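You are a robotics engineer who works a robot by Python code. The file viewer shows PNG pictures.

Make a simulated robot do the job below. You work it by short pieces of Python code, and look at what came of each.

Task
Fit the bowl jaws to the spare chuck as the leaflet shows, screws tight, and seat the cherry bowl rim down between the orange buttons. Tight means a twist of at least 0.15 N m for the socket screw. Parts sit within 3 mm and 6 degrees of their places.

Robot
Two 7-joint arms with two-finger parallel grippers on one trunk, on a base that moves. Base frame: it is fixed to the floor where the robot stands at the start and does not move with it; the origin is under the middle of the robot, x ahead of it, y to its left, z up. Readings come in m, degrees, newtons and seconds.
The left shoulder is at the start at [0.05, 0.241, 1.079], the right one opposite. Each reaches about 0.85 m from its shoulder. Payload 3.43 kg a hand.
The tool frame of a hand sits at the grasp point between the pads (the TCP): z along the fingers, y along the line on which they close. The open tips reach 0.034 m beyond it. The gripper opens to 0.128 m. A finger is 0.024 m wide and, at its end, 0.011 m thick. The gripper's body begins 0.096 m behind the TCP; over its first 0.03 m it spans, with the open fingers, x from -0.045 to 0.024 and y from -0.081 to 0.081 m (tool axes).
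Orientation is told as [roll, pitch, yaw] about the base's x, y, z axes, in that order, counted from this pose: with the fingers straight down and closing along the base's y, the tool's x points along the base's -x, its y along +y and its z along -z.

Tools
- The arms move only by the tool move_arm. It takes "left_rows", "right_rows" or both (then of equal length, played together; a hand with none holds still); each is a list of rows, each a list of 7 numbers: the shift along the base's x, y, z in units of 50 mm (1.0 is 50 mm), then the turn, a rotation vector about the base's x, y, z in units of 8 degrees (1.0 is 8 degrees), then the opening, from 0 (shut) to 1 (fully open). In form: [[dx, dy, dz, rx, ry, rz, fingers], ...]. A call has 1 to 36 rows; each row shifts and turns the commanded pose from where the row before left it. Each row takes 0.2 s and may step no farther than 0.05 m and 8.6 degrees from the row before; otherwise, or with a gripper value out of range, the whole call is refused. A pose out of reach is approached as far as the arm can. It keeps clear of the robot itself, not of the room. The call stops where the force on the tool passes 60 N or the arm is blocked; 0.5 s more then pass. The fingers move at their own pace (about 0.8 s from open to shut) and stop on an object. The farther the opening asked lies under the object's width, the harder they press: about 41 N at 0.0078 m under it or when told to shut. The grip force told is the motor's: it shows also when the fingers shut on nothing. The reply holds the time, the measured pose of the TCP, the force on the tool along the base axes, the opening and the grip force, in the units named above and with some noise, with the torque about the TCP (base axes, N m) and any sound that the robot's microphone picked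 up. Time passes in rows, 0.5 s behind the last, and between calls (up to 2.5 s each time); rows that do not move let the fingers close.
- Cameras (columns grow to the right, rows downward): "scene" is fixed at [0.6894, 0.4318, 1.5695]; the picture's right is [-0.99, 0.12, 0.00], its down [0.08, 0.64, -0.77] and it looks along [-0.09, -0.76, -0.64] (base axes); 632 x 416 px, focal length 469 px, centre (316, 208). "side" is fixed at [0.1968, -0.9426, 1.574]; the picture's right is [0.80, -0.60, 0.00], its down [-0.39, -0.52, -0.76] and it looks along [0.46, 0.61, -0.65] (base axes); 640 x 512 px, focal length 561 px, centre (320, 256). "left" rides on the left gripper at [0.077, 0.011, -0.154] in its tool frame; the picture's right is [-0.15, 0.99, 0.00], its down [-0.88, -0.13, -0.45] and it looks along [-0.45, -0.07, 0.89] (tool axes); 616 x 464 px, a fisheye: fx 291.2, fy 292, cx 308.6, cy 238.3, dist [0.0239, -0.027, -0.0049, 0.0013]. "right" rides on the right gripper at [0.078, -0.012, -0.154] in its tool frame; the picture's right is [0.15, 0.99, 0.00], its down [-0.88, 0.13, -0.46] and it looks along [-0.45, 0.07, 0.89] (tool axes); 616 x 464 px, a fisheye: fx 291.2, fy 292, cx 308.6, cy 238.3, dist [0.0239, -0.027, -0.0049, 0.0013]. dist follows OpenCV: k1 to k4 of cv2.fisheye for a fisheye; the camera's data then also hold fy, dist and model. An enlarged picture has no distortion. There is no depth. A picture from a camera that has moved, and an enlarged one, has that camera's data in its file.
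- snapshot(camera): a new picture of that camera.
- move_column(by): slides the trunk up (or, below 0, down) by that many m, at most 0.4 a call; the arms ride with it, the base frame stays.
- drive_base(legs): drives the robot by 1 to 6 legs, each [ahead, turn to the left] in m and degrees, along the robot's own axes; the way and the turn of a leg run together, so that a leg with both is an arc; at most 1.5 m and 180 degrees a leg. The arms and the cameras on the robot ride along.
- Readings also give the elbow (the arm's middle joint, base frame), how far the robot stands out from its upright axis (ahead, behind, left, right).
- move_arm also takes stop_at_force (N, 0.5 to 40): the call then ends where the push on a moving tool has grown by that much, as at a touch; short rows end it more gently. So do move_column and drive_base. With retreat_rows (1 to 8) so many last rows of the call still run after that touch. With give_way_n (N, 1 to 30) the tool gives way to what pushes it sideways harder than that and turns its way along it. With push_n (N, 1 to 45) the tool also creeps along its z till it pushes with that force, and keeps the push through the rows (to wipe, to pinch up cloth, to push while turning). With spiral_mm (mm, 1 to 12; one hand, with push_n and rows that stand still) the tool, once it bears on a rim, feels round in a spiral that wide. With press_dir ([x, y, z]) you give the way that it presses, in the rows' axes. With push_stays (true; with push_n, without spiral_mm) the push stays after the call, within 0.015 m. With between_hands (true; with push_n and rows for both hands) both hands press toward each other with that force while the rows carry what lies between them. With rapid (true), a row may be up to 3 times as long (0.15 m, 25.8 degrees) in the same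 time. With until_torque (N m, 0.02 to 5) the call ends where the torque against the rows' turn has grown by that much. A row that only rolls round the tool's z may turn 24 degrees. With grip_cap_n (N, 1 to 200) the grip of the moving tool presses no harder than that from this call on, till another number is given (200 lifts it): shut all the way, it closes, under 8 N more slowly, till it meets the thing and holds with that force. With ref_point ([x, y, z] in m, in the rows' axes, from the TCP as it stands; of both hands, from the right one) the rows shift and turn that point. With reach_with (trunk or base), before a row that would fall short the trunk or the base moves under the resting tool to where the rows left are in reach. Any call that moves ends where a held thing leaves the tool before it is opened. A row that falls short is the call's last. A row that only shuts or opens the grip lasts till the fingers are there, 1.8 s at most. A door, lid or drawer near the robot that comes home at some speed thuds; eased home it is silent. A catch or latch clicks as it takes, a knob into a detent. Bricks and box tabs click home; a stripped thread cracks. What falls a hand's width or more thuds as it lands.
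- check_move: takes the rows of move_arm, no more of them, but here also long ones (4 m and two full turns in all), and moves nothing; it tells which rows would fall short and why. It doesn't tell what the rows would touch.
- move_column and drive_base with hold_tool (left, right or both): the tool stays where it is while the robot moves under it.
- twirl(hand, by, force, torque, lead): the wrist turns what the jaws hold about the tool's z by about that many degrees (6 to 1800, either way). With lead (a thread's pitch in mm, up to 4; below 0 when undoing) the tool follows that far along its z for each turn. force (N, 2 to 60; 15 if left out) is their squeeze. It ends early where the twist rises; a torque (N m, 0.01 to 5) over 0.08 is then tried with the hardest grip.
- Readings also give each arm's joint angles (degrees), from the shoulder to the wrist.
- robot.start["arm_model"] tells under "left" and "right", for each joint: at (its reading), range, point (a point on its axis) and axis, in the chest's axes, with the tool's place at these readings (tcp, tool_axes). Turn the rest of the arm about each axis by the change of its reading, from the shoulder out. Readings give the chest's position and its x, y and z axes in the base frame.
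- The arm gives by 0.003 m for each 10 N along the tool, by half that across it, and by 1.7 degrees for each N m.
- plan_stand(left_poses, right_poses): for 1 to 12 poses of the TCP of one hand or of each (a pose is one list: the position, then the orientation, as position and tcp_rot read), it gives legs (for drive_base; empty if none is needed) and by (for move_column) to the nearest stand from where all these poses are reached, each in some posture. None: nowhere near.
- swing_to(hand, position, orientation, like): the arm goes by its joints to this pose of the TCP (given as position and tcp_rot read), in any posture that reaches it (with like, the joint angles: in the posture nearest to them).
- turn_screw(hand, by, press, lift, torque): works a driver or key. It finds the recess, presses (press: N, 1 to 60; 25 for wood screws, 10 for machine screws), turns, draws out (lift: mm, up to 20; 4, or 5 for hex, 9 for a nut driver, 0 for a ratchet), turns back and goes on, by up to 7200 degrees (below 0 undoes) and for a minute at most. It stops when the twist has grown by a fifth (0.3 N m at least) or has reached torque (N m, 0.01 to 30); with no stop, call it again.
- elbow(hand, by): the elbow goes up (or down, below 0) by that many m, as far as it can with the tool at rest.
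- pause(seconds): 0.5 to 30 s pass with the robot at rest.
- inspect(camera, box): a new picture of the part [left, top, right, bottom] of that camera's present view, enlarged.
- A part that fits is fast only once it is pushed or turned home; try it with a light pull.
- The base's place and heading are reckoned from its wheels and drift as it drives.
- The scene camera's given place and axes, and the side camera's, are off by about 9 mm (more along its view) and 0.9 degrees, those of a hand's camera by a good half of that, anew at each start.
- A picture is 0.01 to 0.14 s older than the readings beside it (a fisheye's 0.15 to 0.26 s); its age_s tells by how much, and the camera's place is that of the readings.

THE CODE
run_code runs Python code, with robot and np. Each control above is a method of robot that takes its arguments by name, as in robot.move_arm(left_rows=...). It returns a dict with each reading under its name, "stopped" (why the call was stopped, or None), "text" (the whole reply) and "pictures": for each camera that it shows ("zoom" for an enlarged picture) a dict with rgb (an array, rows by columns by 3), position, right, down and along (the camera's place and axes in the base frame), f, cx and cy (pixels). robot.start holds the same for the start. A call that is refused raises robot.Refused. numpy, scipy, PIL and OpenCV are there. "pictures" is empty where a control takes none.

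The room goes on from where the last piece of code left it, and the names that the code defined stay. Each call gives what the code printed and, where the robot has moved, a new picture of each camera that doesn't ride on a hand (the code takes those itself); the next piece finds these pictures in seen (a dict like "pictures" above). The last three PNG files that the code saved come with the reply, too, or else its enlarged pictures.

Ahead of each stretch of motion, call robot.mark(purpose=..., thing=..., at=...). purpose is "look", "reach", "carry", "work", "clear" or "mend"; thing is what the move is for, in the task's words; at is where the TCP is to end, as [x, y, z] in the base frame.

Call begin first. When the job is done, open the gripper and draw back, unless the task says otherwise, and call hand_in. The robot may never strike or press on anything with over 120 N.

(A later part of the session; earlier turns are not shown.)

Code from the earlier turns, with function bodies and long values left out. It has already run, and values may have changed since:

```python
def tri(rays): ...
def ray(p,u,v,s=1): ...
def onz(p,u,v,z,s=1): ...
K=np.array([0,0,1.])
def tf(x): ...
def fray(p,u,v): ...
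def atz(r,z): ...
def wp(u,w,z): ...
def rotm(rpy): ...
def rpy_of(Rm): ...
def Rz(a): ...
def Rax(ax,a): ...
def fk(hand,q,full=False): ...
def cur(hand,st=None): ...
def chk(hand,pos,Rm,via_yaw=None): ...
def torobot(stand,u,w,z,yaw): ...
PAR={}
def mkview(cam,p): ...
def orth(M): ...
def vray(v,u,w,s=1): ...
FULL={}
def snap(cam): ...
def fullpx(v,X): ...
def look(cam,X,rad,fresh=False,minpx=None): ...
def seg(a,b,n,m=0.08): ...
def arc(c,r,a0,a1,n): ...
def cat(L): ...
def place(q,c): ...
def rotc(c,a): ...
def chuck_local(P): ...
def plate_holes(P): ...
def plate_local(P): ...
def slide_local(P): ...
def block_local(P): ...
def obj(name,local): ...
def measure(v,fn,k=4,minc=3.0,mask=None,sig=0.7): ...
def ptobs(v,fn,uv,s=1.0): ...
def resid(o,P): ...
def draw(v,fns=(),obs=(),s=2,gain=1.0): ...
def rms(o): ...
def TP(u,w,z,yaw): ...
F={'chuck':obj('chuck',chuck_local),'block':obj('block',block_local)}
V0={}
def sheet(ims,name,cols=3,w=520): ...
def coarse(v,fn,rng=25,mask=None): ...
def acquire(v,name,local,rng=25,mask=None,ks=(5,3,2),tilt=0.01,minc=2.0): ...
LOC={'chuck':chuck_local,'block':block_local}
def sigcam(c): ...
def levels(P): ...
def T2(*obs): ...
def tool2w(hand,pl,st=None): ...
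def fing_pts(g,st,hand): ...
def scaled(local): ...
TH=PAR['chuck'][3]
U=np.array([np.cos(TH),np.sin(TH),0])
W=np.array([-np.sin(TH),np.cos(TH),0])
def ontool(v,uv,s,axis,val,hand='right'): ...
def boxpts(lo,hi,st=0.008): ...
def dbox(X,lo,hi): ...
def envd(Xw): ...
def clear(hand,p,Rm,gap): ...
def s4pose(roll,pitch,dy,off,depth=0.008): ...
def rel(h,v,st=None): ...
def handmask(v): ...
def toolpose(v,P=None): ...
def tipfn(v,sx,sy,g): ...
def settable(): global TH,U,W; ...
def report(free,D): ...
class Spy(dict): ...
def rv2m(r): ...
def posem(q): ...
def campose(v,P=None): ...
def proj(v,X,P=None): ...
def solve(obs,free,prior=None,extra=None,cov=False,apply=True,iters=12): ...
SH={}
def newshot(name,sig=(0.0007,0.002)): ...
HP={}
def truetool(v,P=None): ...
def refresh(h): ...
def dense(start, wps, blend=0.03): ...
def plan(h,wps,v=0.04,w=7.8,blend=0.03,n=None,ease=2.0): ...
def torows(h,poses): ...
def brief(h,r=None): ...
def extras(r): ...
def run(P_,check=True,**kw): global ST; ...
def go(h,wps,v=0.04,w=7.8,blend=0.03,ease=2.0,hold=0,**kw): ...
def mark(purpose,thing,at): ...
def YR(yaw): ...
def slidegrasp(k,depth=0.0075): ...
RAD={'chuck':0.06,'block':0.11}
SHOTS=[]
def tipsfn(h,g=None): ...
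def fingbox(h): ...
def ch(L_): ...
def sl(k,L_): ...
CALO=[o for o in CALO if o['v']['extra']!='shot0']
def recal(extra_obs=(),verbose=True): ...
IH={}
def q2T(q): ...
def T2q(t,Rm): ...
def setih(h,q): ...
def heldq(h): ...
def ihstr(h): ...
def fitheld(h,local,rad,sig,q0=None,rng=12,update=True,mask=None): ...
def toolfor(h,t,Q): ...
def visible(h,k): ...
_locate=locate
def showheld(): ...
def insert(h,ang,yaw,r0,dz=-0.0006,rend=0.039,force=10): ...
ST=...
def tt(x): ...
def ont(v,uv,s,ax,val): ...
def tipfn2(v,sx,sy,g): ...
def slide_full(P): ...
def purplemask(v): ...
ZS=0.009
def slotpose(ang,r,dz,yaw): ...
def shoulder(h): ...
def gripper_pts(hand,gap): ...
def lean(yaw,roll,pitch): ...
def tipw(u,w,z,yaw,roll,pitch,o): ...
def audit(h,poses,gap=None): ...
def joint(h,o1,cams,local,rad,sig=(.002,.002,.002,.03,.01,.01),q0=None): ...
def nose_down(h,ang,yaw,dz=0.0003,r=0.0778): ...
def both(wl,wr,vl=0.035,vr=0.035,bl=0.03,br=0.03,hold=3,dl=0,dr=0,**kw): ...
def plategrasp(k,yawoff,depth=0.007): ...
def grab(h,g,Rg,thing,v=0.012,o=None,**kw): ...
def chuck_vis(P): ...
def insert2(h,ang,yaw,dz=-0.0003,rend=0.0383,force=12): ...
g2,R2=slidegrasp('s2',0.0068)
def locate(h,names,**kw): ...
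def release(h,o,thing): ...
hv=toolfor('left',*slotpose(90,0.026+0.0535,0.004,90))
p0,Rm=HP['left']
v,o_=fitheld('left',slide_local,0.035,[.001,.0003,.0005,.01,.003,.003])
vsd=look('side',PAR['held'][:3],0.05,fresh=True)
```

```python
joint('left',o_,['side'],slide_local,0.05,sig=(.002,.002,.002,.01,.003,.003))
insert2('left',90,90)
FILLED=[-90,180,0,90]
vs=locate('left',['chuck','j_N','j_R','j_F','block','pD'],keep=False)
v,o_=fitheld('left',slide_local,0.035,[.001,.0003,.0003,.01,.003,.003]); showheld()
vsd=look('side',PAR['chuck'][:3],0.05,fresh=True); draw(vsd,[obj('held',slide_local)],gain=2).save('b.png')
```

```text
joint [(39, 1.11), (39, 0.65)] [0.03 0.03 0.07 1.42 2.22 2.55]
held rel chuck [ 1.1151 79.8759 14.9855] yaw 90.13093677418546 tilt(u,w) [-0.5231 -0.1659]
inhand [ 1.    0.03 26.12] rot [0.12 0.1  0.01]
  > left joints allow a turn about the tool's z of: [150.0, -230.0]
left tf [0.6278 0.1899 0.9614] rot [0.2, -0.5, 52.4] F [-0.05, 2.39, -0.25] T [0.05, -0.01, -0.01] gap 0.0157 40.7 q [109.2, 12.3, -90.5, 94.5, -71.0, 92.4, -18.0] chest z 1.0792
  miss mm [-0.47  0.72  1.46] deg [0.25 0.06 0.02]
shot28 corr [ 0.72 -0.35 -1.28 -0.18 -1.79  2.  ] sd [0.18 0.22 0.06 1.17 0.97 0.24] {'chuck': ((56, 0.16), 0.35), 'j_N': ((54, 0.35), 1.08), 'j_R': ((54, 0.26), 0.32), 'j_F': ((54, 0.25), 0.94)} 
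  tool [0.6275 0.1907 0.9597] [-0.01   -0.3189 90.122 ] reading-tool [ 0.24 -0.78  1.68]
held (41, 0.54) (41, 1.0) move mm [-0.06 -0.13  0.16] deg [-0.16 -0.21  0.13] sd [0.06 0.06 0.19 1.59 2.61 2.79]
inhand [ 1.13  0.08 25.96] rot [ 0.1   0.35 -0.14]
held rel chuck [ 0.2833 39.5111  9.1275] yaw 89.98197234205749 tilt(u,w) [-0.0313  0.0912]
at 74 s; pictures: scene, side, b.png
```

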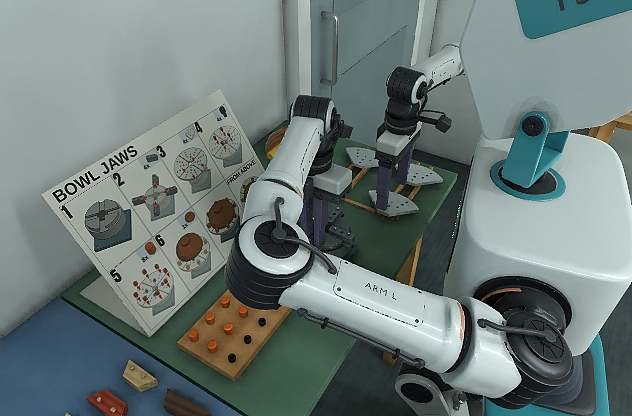

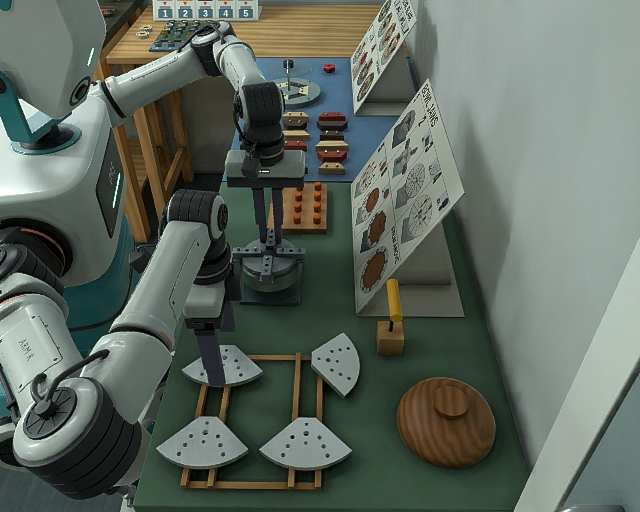

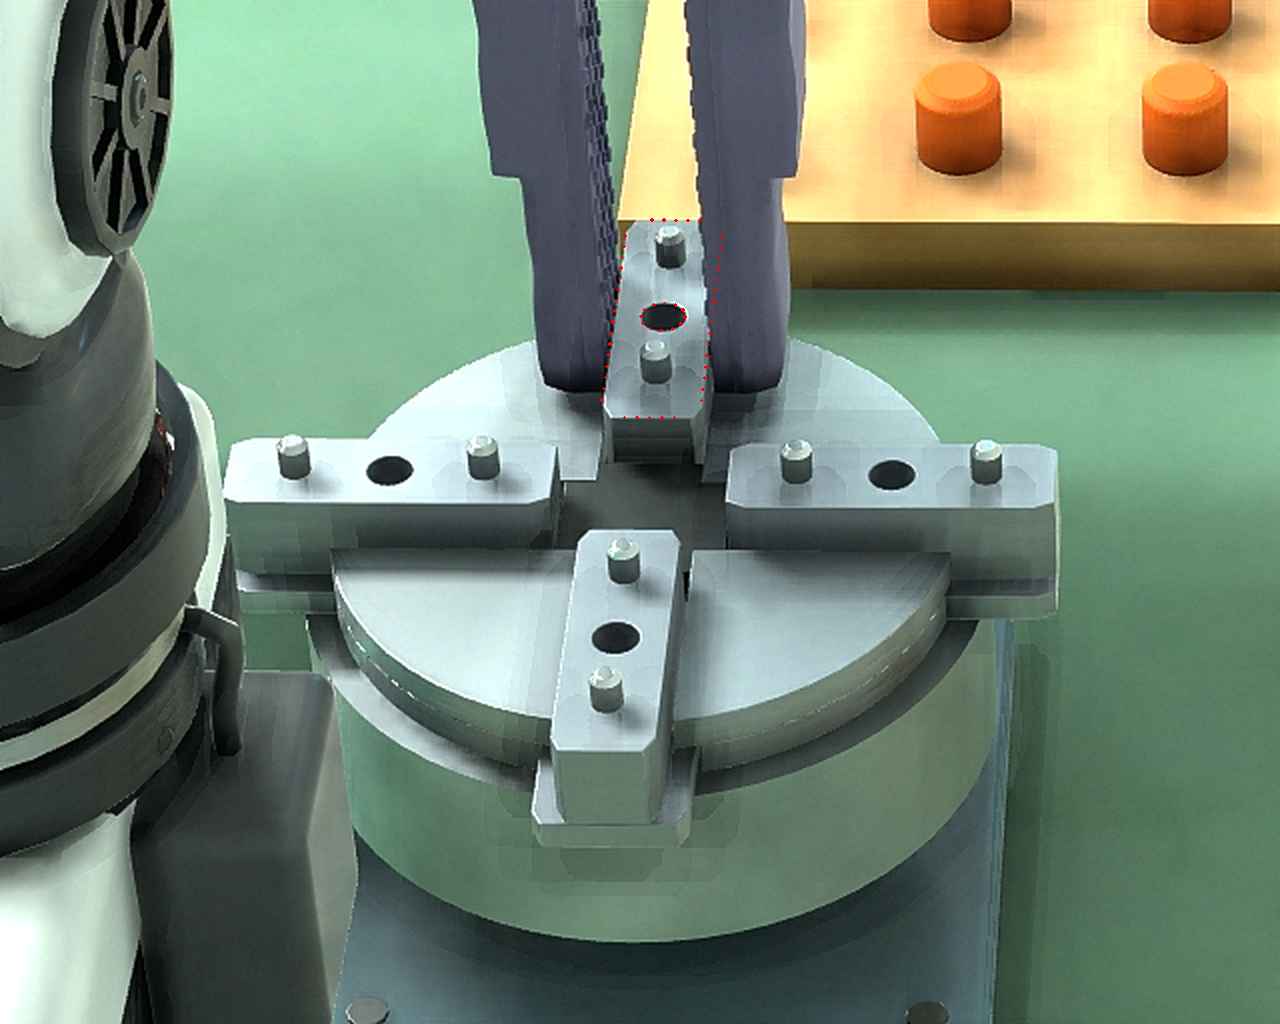

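```python
PAR['j_L']=PAR['held'].copy(); PAR['j_L'][4:]=0; LOC['j_L']=slide_local; RAD['j_L']=0.035
def blk(du,dw,dz): t,Q=posem(PAR['block']); return t+Q@np.array([du,dw,dz])
release('left',0.22,'last jaw slide')
p0,Rm=HP['left']; hs=blk(-0.042,0.063,0.0125+0.034+0.022)
mark('reach','socket screw',hs-K*0.03)
go('left',[(p0+K*0.035,Rm,0.22),(hs+K*0.04-W*0.05,YR(8),0.2),(hs,YR(0),0.2)],blend=[0.025,0.04],hold=3)
vs=locate('left',['block'],keep=True)
v=look('left',blk(-0.042,0.063,0.0125),0.02); v['extra']=SHOTS[-1]['name']; VS=v
draw(v,[lambda P:arc(blk(-0.042,0.063,0.0125),0.0065,0,360,24),tipsfn('left')],gain=2).save('a.png')
# all four slides, from both fixed cameras
obs=[]
for k in 'RNFL':
    for c in('scene','side'):
        v=look(c,PAR['j_'+k][:3],0.04,fresh=(k=='R')); o=acquire(v,'j_'+k,slide_local,rng=4,mask=purplemask(v)); print(k,c,o['ownrms'],rms(o)); obs.append(o)
v=look('scene',PAR['chuck'][:3],0.08); draw(v,[obj('j_'+k,slide_local) for k in 'RNFL'],gain=1.8).save('b.png')
v=look('side',PAR['chuck'][:3],0.08); draw(v,[obj('j_'+k,slide_local) for k in 'RNFL'],gain=1.8).save('c.png')
```

```text
> left joints allow a turn about the tool's z of: [150.0, -230.0]
left tf [0.6282 0.1883 0.9616] rot [0.2, -0.5, 52.4] F [-0.15, 0.64, -0.07] T [-0.01, -0.01, -0.02] gap 0.0275 0.1 q [109.2, 12.1, -90.5, 94.2, -71.0, 92.4, -18.0] chest z 1.0792
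  miss mm [ 0.01 -1.78  0.41] deg [-0.06  0.21 -0.1 ]
  > left joints allow a turn about the tool's z of: [30.0, -310.0]
left tf [0.627  0.4544 0.9351] rot [-0.1, -0.3, -37.6] F [0.12, -0.06, 0.33] T [0.01, 0.05, 0.04] gap 0.0266 0.1 q [96.9, 52.9, -82.4, 104.5, -82.6, 101.3, -137.8] chest z 1.0806
  miss mm [0.77 1.45 1.11] deg [-0.22  0.02  0.04]
shot29 corr [ 2.47 -0.98  0.12 -2.47 -6.37  3.09] sd [0.54 0.56 0.63 1.86 1.98 1.21] {'block': ((34, 0.05), 0.16)} 
  tool [0.6295 0.4559 0.9356] [-0.079  -0.4947  0.2127] reading-tool [-2.5  -1.57 -0.46]
R scene (54, 0.12) (54, 0.49)
R side (54, 0.13) (54, 0.46)
N scene (54, 0.1) (54, 0.67)
N side (54, 0.22) (54, 0.59)
F scene (54, 0.14) (54, 0.25)
F side (53, 0.09) (53, 0.33)
L scene (54, 0.12) (54, 0.57)
L side (54, 0.16) (54, 0.77)
at 79 s; pictures: scene, side, a.png, b.png, c.png
```

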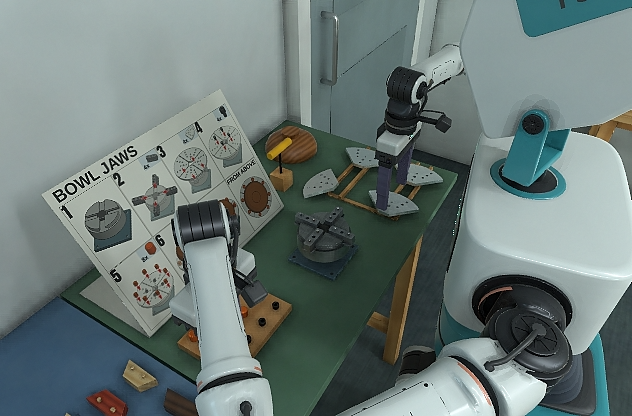

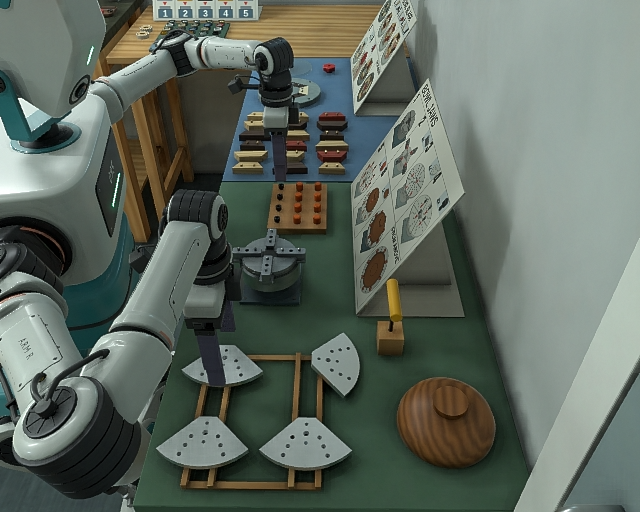

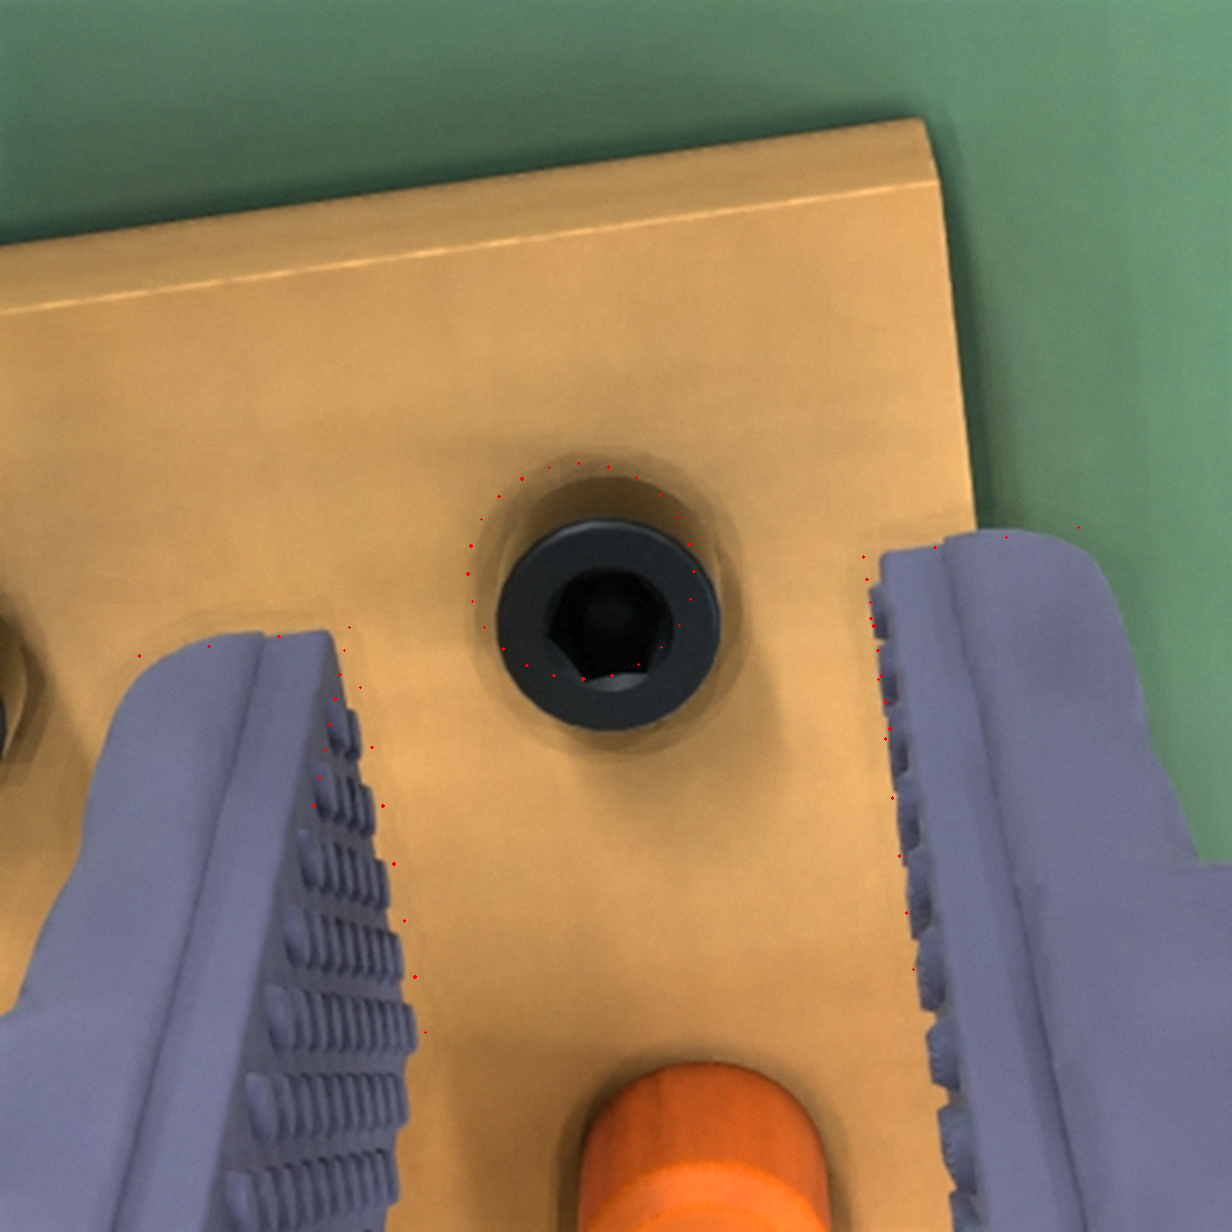

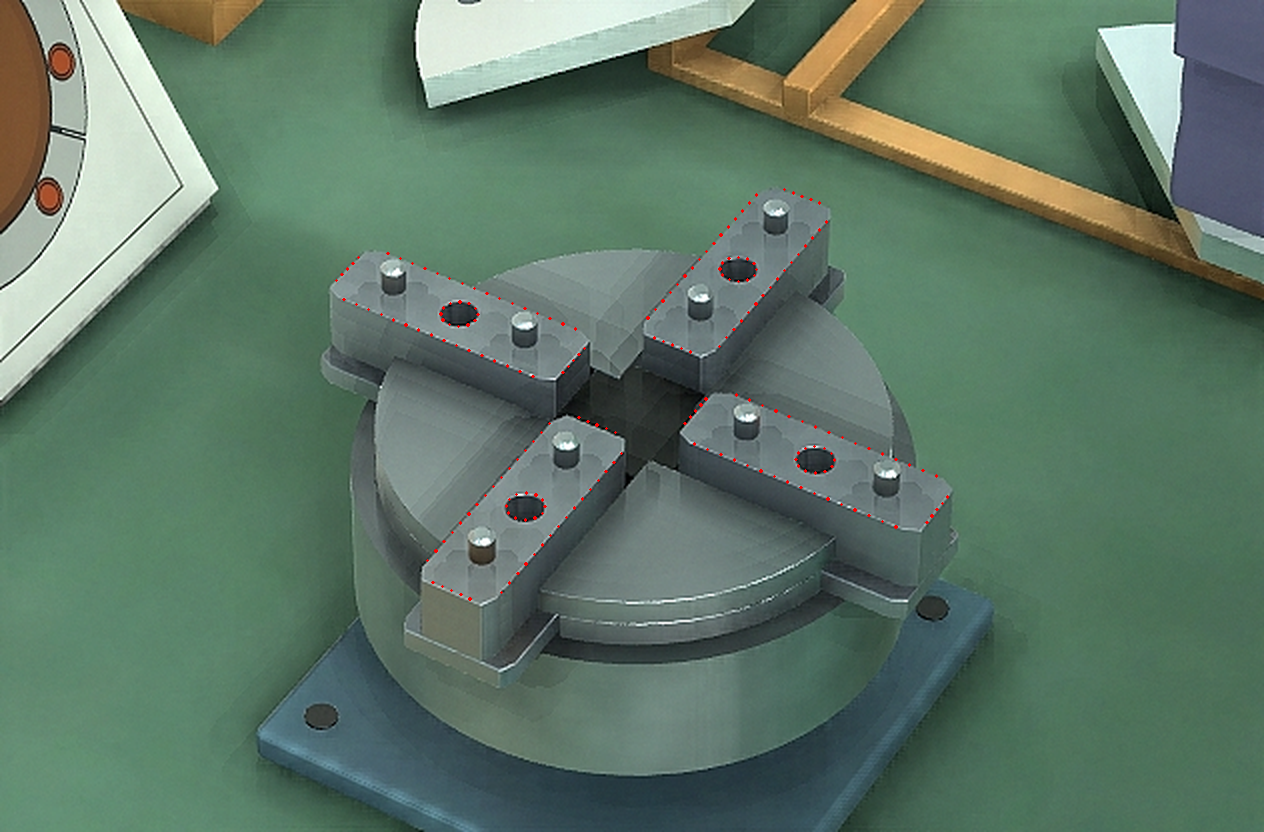

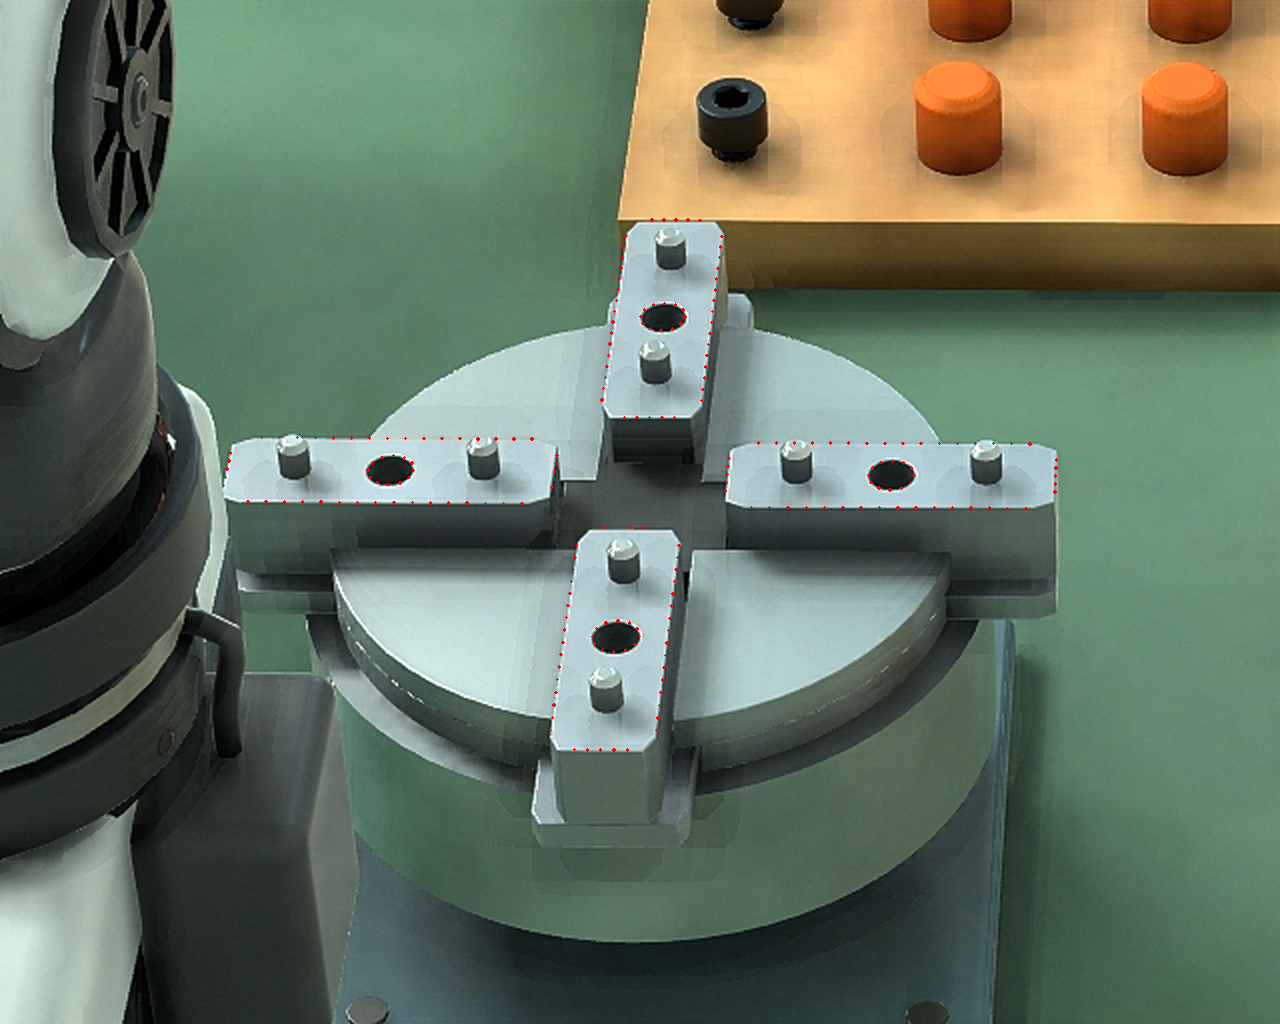

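```python
CALO=[o for o in CALO if o['v']['extra']!='shot29']
P,D=solve(obs,{'j_'+k:[0,1,2,3] for k in 'RNFL'},cov=True)
for k in 'RNFL': print(k,tf(PAR['j_'+k][:3]-PAR['chuck'][:3])*1000,np.degrees(PAR['j_'+k][3]-TH))
vs=locate('right',['pA','pB','chuck','j_N'],keep=False)
gA,RA=plategrasp('pA',90,0.0068)
grab('right',gA,RA,'jaw plate')
vs=locate('right',['pB','chuck','j_N','j_R'],keep=False)
v,o_=fitheld('right',plate_local,0.072,[.002,.002,.0005,.03,.01,.01],q0=PAR['pA'])
draw(v,[obj('held',plate_local),tipsfn('right')],gain=1.5).save('a.png')
```

```text
R [ -0.4152 -39.6742   8.6789] -89.9794248777693
N [-39.8334   0.2928   8.6849] 0.03864417695387925
F [39.7527 -0.1455  8.6088] 0.3164962149511524
L [ 0.371  39.7002  8.6816] 90.06063005514125
shot30 corr [ 0.28 -0.69  0.33  0.56 -1.26 -1.76] sd [0.11 0.11 0.06 0.48 0.52 0.17] {'pA': ((165, 0.35), 0.38), 'pB': ((170, 0.29), 0.27), 'chuck': ((29, 0.27), 0.36), 'j_N': ((44, 0.1), 0.15)} 
  tool [ 0.5699 -0.0569  0.925 ] [ 0.0328 -0.1045 -0.343 ] reading-tool [-1.83 -1.57  0.73]
  > right joints allow a turn about the tool's z of: [270.0, -70.0]
right tf [ 0.5665 -0.0583  0.8975] rot [-0.1, 0.0, -38.5] F [-0.02, -0.04, 0.08] T [0.02, -0.04, -0.03] gap 0.0769 41.1 q [106.6, 66.7, -94.8, 139.6, -78.0, 91.8, -95.9] chest z 1.0806
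  miss mm [-1.22 -0.18 -0.96] deg [-0.04 -0.04 -0.15]
shot31 corr [ 0.48 -0.57  0.04 -2.14  0.45 -0.78] sd [0.39 0.25 0.34 1.52 1.51 1.17] {'pB': ((169, 0.25), 0.24)} 
  tool [ 0.5677 -0.0574  0.8958] [-0.1188 -0.1169 -0.8012] reading-tool [-1.19 -0.85  1.73]
held (162, 0.4) (162, 0.4) move mm [ 0.09 -0.99 -0.3 ] deg [-0.12 -0.15  0.28] sd [0.05 0.04 0.14 0.75 2.46 3.06]
inhand [-0.34 12.79 26.61] rot [ -0.25  -0.17 -89.92]
at 82 s; pictures: scene, side, a.png
```

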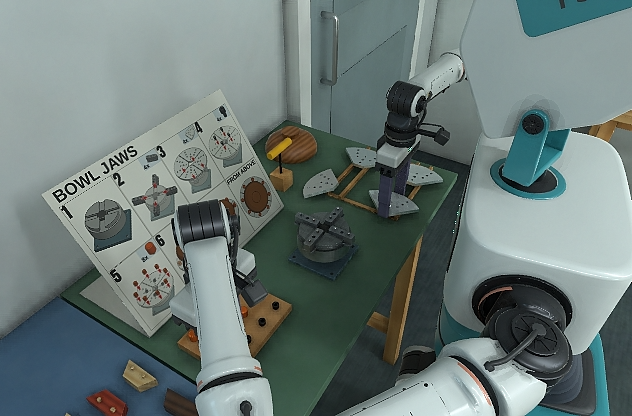

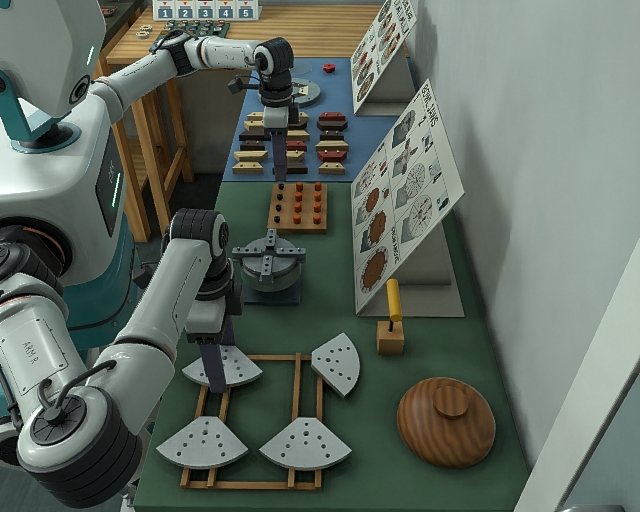

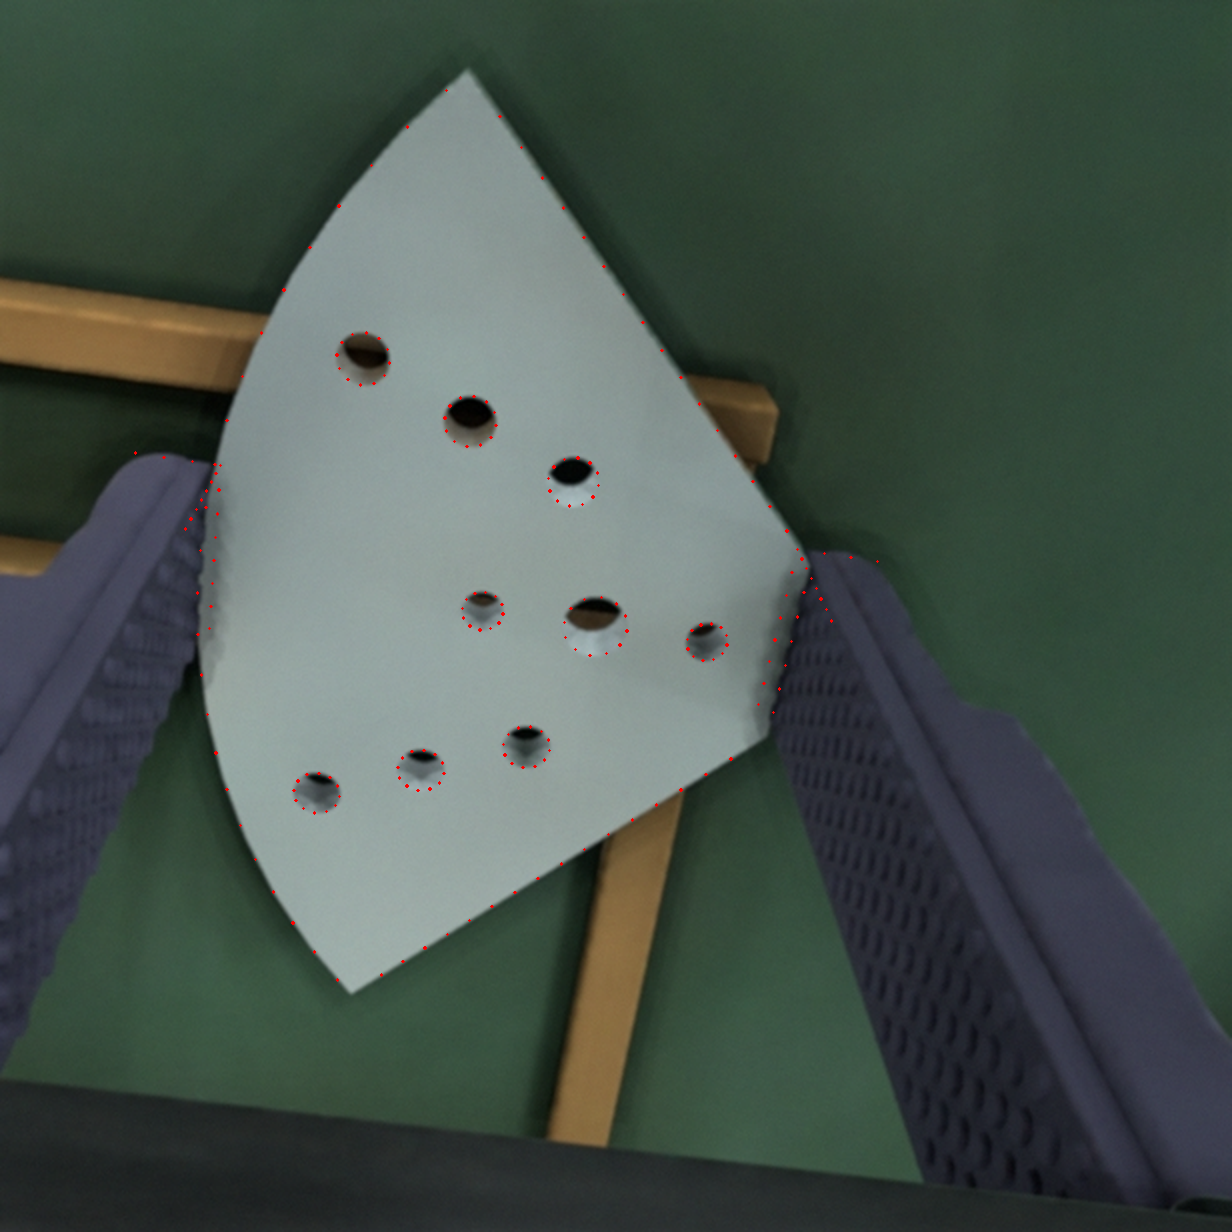

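```python
PAR['pth']=np.array([0.008])
def pbottom(P):
    a=44.4; c=arc([-0.04,0,-P['pth'][0]],0.092,-40,40,40); return place(P['pC'],c)
ob=measure(V0['side','pC'],pbottom,3); solve([ob],{'pth':None}); print('thickness',PAR['pth'],rms(ob))
PTH=0.008
def jawpose(k,dz,inward=0):
    ang={'R':-90,'N':180,'F':0,'L':90}[k]; q=PAR['j_'+k]; yaw=np.degrees(q[3])
    yaw+=180*round((np.degrees(TH)+ang-yaw)/180); Q=Rz(yaw)
    return q[:3]+K*(PTH+dz)-Q[:,0]*inward,Q
hv=toolfor('right',*jawpose('R',0.0095)); p0,Rm=HP['right']
mark('carry','jaw plate',toolfor('right',*jawpose('R',0))[0])
go('right',[(np.r_[p0[:2],hv[0][2]+0.01]+W*0.005,Rm,0),(hv[0]+K*0.014-W*0.01,hv[1],0),(hv[0],hv[1],0)],v=0.03,blend=[0.04,0.02],hold=3)
FILLED=[-90,180,0,90]
vs=locate('right',['j_N','j_L','j_F','pB','pC','block'],keep=False)
v,o_=fitheld('right',plate_local,0.072,[.001,.001,.0005,.01,.005,.005]); showheld()
draw(v,[obj('held',plate_local)]+[obj('j_'+k,slide_local) for k in 'NFL'],gain=1.5).save('a.png')
vsc=look('scene',PAR['held'][:3],0.07,fresh=True); draw(vsc,[obj('held',plate_local)],gain=1.5).save('b.png')
vsd=look('side',PAR['held'][:3],0.07,fresh=True); draw(vsd,[obj('held',plate_local)],gain=1.5).save('c.png')
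```

```text
thickness [0.0079] (40, 0.2)
  > right joints allow a turn about the tool's z of: [300.0, -80.0]
right tf [0.6266 0.0971 0.9786] rot [-0.1, -0.3, -38.1] F [0.06, 0.43, -1.6] T [0.0, -0.02, -0.02] gap 0.0769 41.2 q [112.7, 31.3, -90.2, 109.7, -68.2, 94.3, -90.1] chest z 1.0786
  miss mm [0.12 0.84 0.33] deg [-0.27  0.04 -0.21]
shot32 corr [ 0.05 -0.16  0.96  2.02 -0.31 -0.24] sd [0.08 0.08 0.08 0.32 0.42 0.14] {'j_N': ((54, 0.17), 0.81), 'j_L': ((54, 0.14), 0.3), 'j_F': ((42, 0.29), 0.64), 'pC': ((170, 0.26), 0.26), 'block': ((61, 0.15), 0.51)} 
  tool [0.6264 0.0986 0.9786] [ 0.039  -0.3229 -0.2802] reading-tool [ 0.22 -1.58  0.  ]
held (166, 0.3) (166, 0.31) move mm [-0.01  0.02 -0.05] deg [-0.   -0.05  0.07] sd [0.05 0.03 0.13 0.75 2.23 2.69]
inhand [-0.33 12.8  26.65] rot [ -0.27  -0.26 -89.92]
held rel chuck [ -0.2305 -38.7112  27.3328] yaw -90.2059882641482 tilt(u,w) [-0.2169 -0.0546]
at 85 s; pictures: scene, side, a.png, b.png, c.png
```

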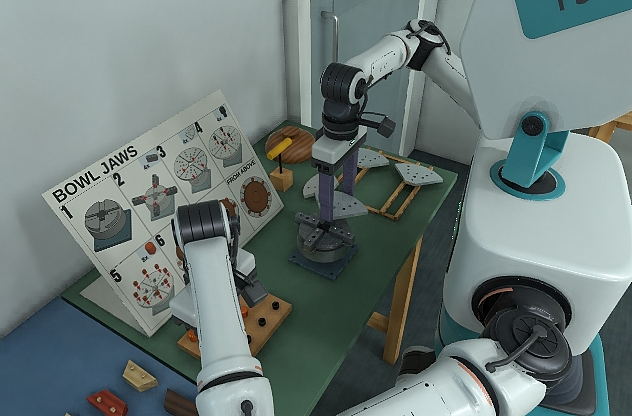

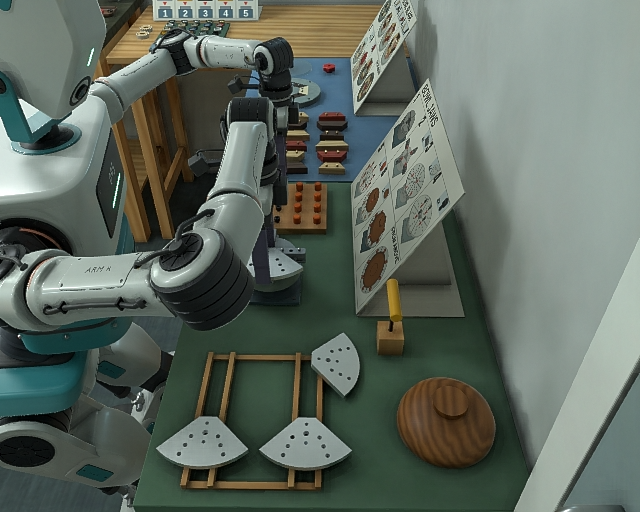

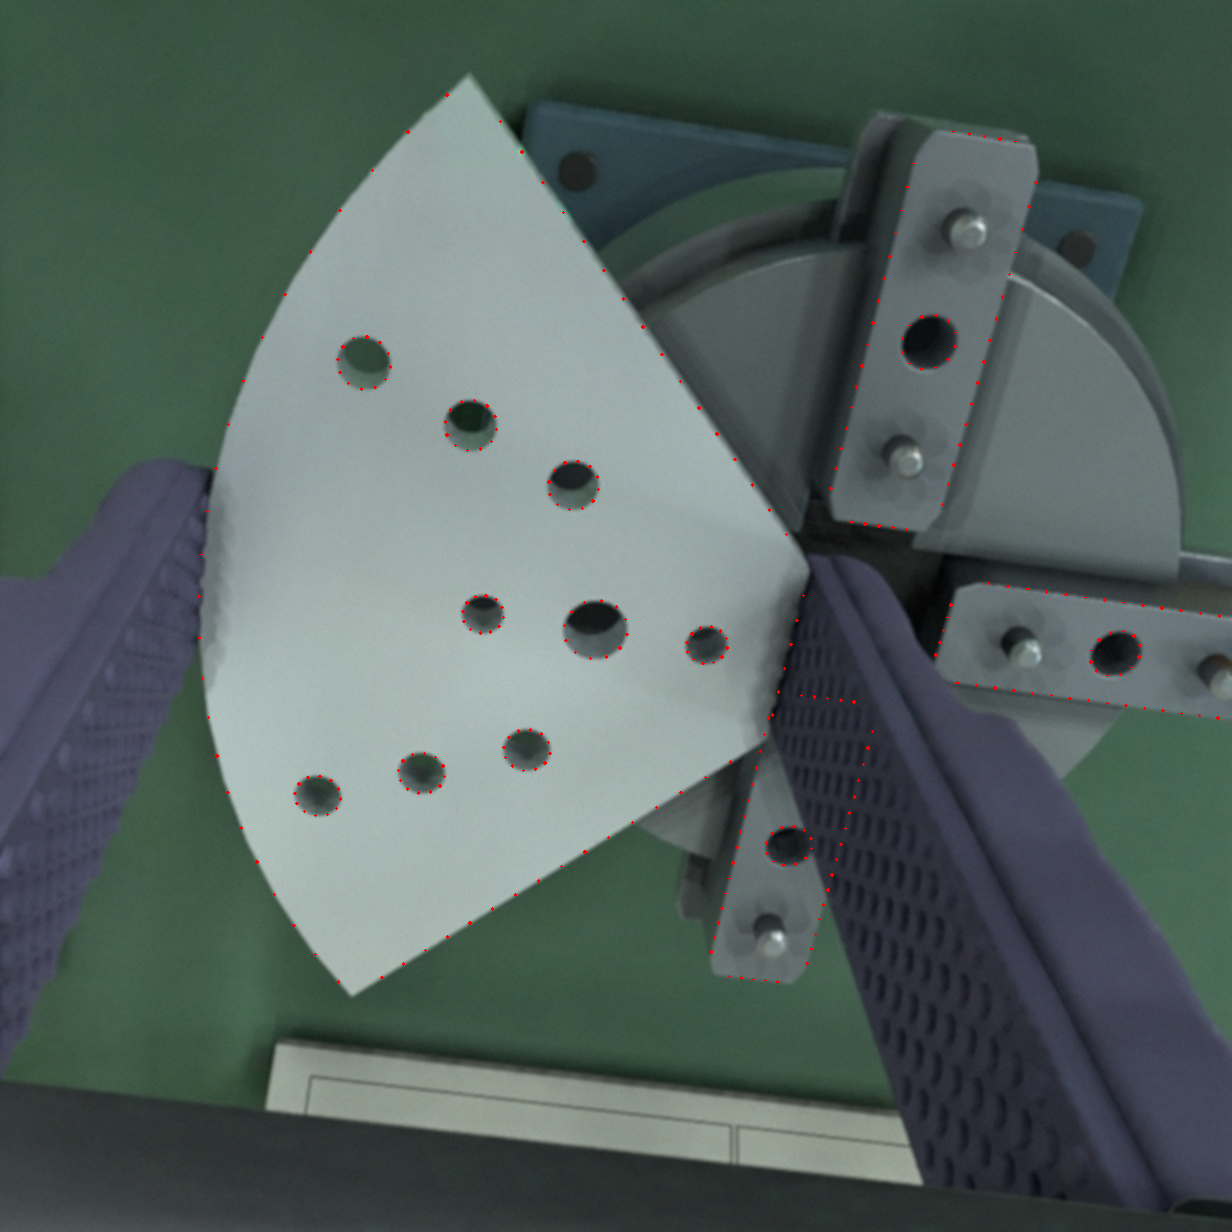

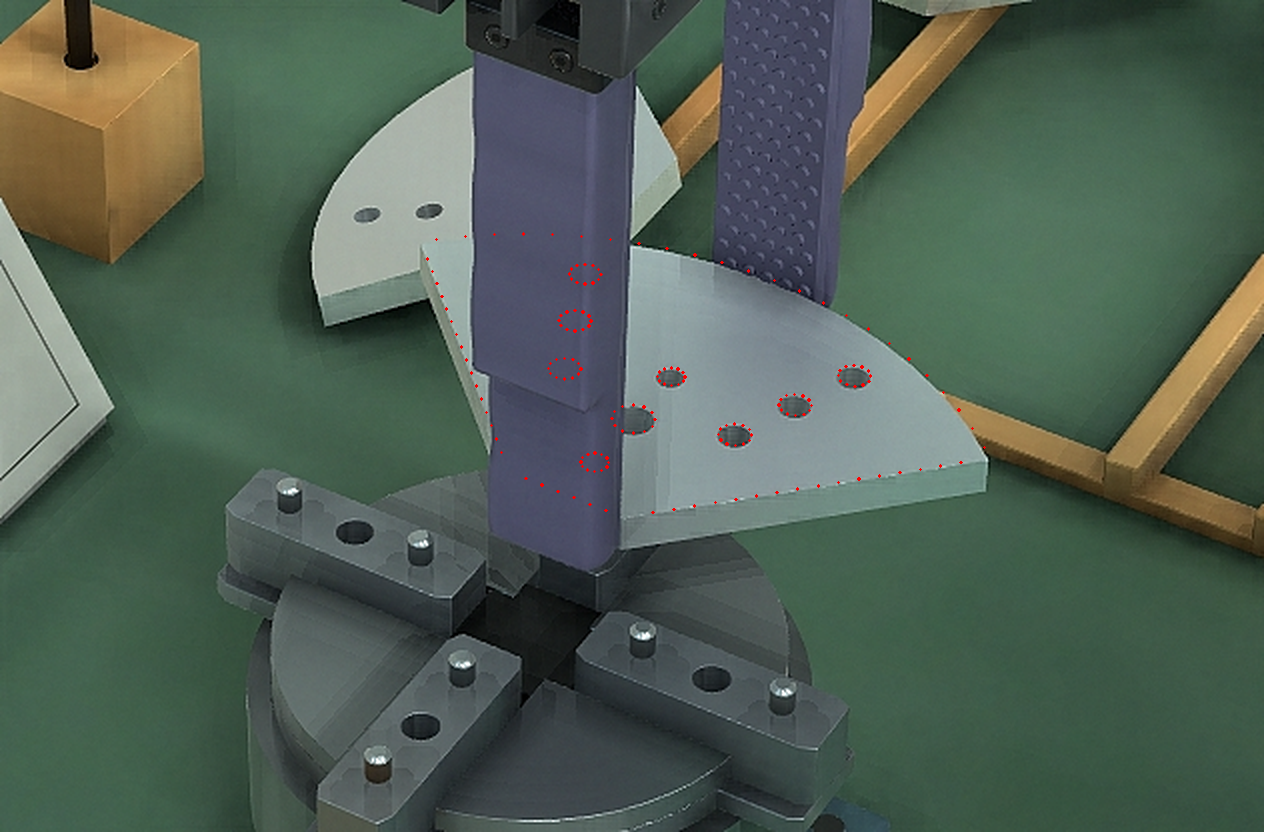

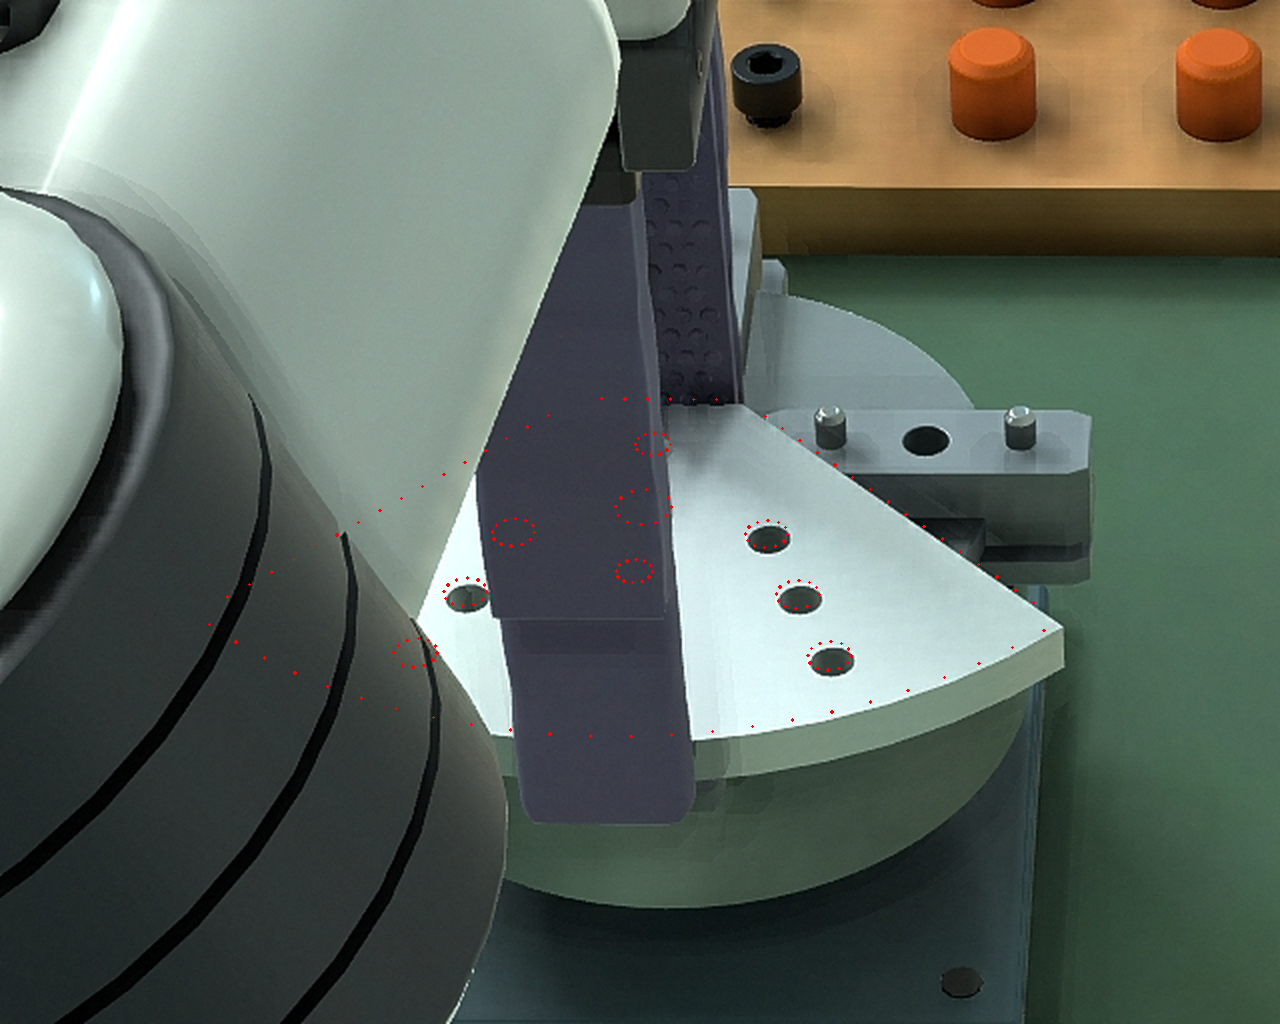

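```python
qh=PAR['held'].copy()
def plainmask(v,extra=None):
    pm=purplemask(v); return pm
o2=acquire(vsc,'held',plate_local,rng=5,mask=purplemask(vsc)); o3=acquire(vsd,'held',plate_local,rng=5,mask=purplemask(vsd))
P,D=solve([o2,o3],{'held':None},{'held':(qh,np.array([.003,.003,.003,.02,.02,.02]))},cov=True); print(rms(o2),rms(o3),D); showheld()
qf=PAR['held'].copy()
# hand camera pose from the plate as the fixed cameras see it
nm=SHOTS[-1]['name']; e0=PAR[nm].copy()
P,D=solve(SHOTS[-1]['obs']+[o_,o2,o3],{nm:None,'held':None},{nm:(np.zeros(6),SH[nm])},cov=True); print([(o['name'],rms(o)) for o in SHOTS[-1]['obs']+[o_,o2,o3]]); showheld(); print(e0*1000,PAR[nm]*1000)
HP['right']=truetool(o_['v']); setih('right',PAR['held']); print(ihstr('right'))
```

```text
(97, 0.11) (94, 0.14) {'held': array([0.    , 0.    , 0.    , 0.0009, 0.001 , 0.001 ])}
held rel chuck [  0.1556 -39.0672  26.4295] yaw -90.13750425999788 tilt(u,w) [-0.0276 -0.2136]
[('j_N', (54, 0.8)), ('j_L', (54, 0.32)), ('j_F', (42, 0.44)), ('pC', (170, 0.23)), ('block', (61, 0.47)), ('held', (166, 0.58)), ('held', (97, 0.26)), ('held', (94, 0.41))]
held rel chuck [  0.1402 -38.8782  26.4792] yaw -90.1937455155344 tilt(u,w) [ 0.0121 -0.0885]
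[ 0.0511 -0.158   0.9614  2.0221 -0.3052 -0.2369] [ 0.0385 -0.3044  1.059   2.4965 -0.0727 -0.0626]
inhand [-0.7  12.7  27.57] rot [ -0.21  -0.04 -89.92]
at 85 s; pictures: none, as the robot has not moved
```

```python
def seatplate(k,force=8,inward=0.0):
    q=heldq('right'); z0=q[2]-PAR['j_'+k][2]-PTH
    zs=[z0-0.0005,(z0+0.0065)/2,0.0065,0.0055,0.0045,0.0033,0.002,0.0008,-0.0003,-0.0012,-0.002]
    poses=[toolfor('right',*jawpose(k,z,inward*np.clip((0.003-z)/0.002,0,1)))+(0,) for z in zs]
    mark('work','jaw plate',toolfor('right',*jawpose(k,0))[0])
    return run({'right':poses+[poses[-1]]*2},stop_at_force=force)
def plateview(lm,cams=('scene','side'),names=('a.png','b.png','c.png')):
    vs=locate('right',lm,keep=False)
    v,o1=fitheld('right',plate_local,0.072,[.001,.001,.001,.01,.005,.005])
    obs=[o1]; vv=[v]
    for c in cams:
        v2=look(c,PAR['held'][:3],0.07,fresh=True); o2=acquire(v2,'held',plate_local,rng=5,mask=purplemask(v2)); vv.append(v2)
        print(c,o2['ownrms'])
        if o2['ownrms'][0]>50 and o2['ownrms'][1]<0.3: obs.append(o2)
    nm=SHOTS[-1]['name']
    solve(SHOTS[-1]['obs']+obs,{nm:None,'held':None},{nm:(np.zeros(6),SH[nm])}); print([rms(o) for o in obs]); showheld()
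    HP['right']=truetool(v); setih('right',PAR['held']); print(ihstr('right'))
    for v2,n in zip(vv,names): draw(v2,[obj('held',plate_local)],gain=1.5).save(n)
seatplate('R')
plateview(['j_N','j_L','j_F','pB','pC','block'])
```

```text
> right joints allow a turn about the tool's z of: [300.0, -80.0]
right tf [0.6259 0.0972 0.9689] rot [0.0, -0.3, -37.5] F [0.22, -1.12, 2.76] T [-0.02, 0.05, -0.04] gap 0.0769 40.4 q [112.0, 31.5, -91.1, 110.6, -69.1, 93.2, -90.2] chest z 1.0786
  miss mm [-0.34  0.45  2.62] deg [-0.12 -0.02  0.3 ]
shot33 corr [ 0.08 -0.37 -1.14  0.54 -0.8  -1.21] sd [0.08 0.08 0.08 0.31 0.41 0.14] {'j_N': ((54, 0.15), 0.95), 'j_L': ((51, 0.17), 0.31), 'j_F': ((37, 0.12), 0.71), 'pC': ((170, 0.26), 0.26), 'block': ((61, 0.19), 0.38)} 
  tool [0.626  0.098  0.9684] [ 0.0098 -0.3126  0.1786] reading-tool [-0.03 -0.88  0.52]
held (166, 0.29) (166, 0.29) move mm [-0.35  0.09  0.82] deg [ 0.   -0.13  0.1 ] sd [0.05 0.03 0.13 0.73 2.21 2.67]
inhand [-0.35 12.8  26.75] rot [ -0.2   -0.2  -89.92]
scene (99, 0.11)
side (85, 0.14)
[(166, 0.26), (99, 0.15), (85, 0.15)]
held rel chuck [ -0.6348 -39.3878  16.7967] yaw -89.71637991668709 tilt(u,w) [-0.0346 -0.1559]
inhand [-0.48 12.77 27.01] rot [ -0.13  -0.05 -89.9 ]
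at 87 s; pictures: scene, side, a.png, b.png, c.png
```

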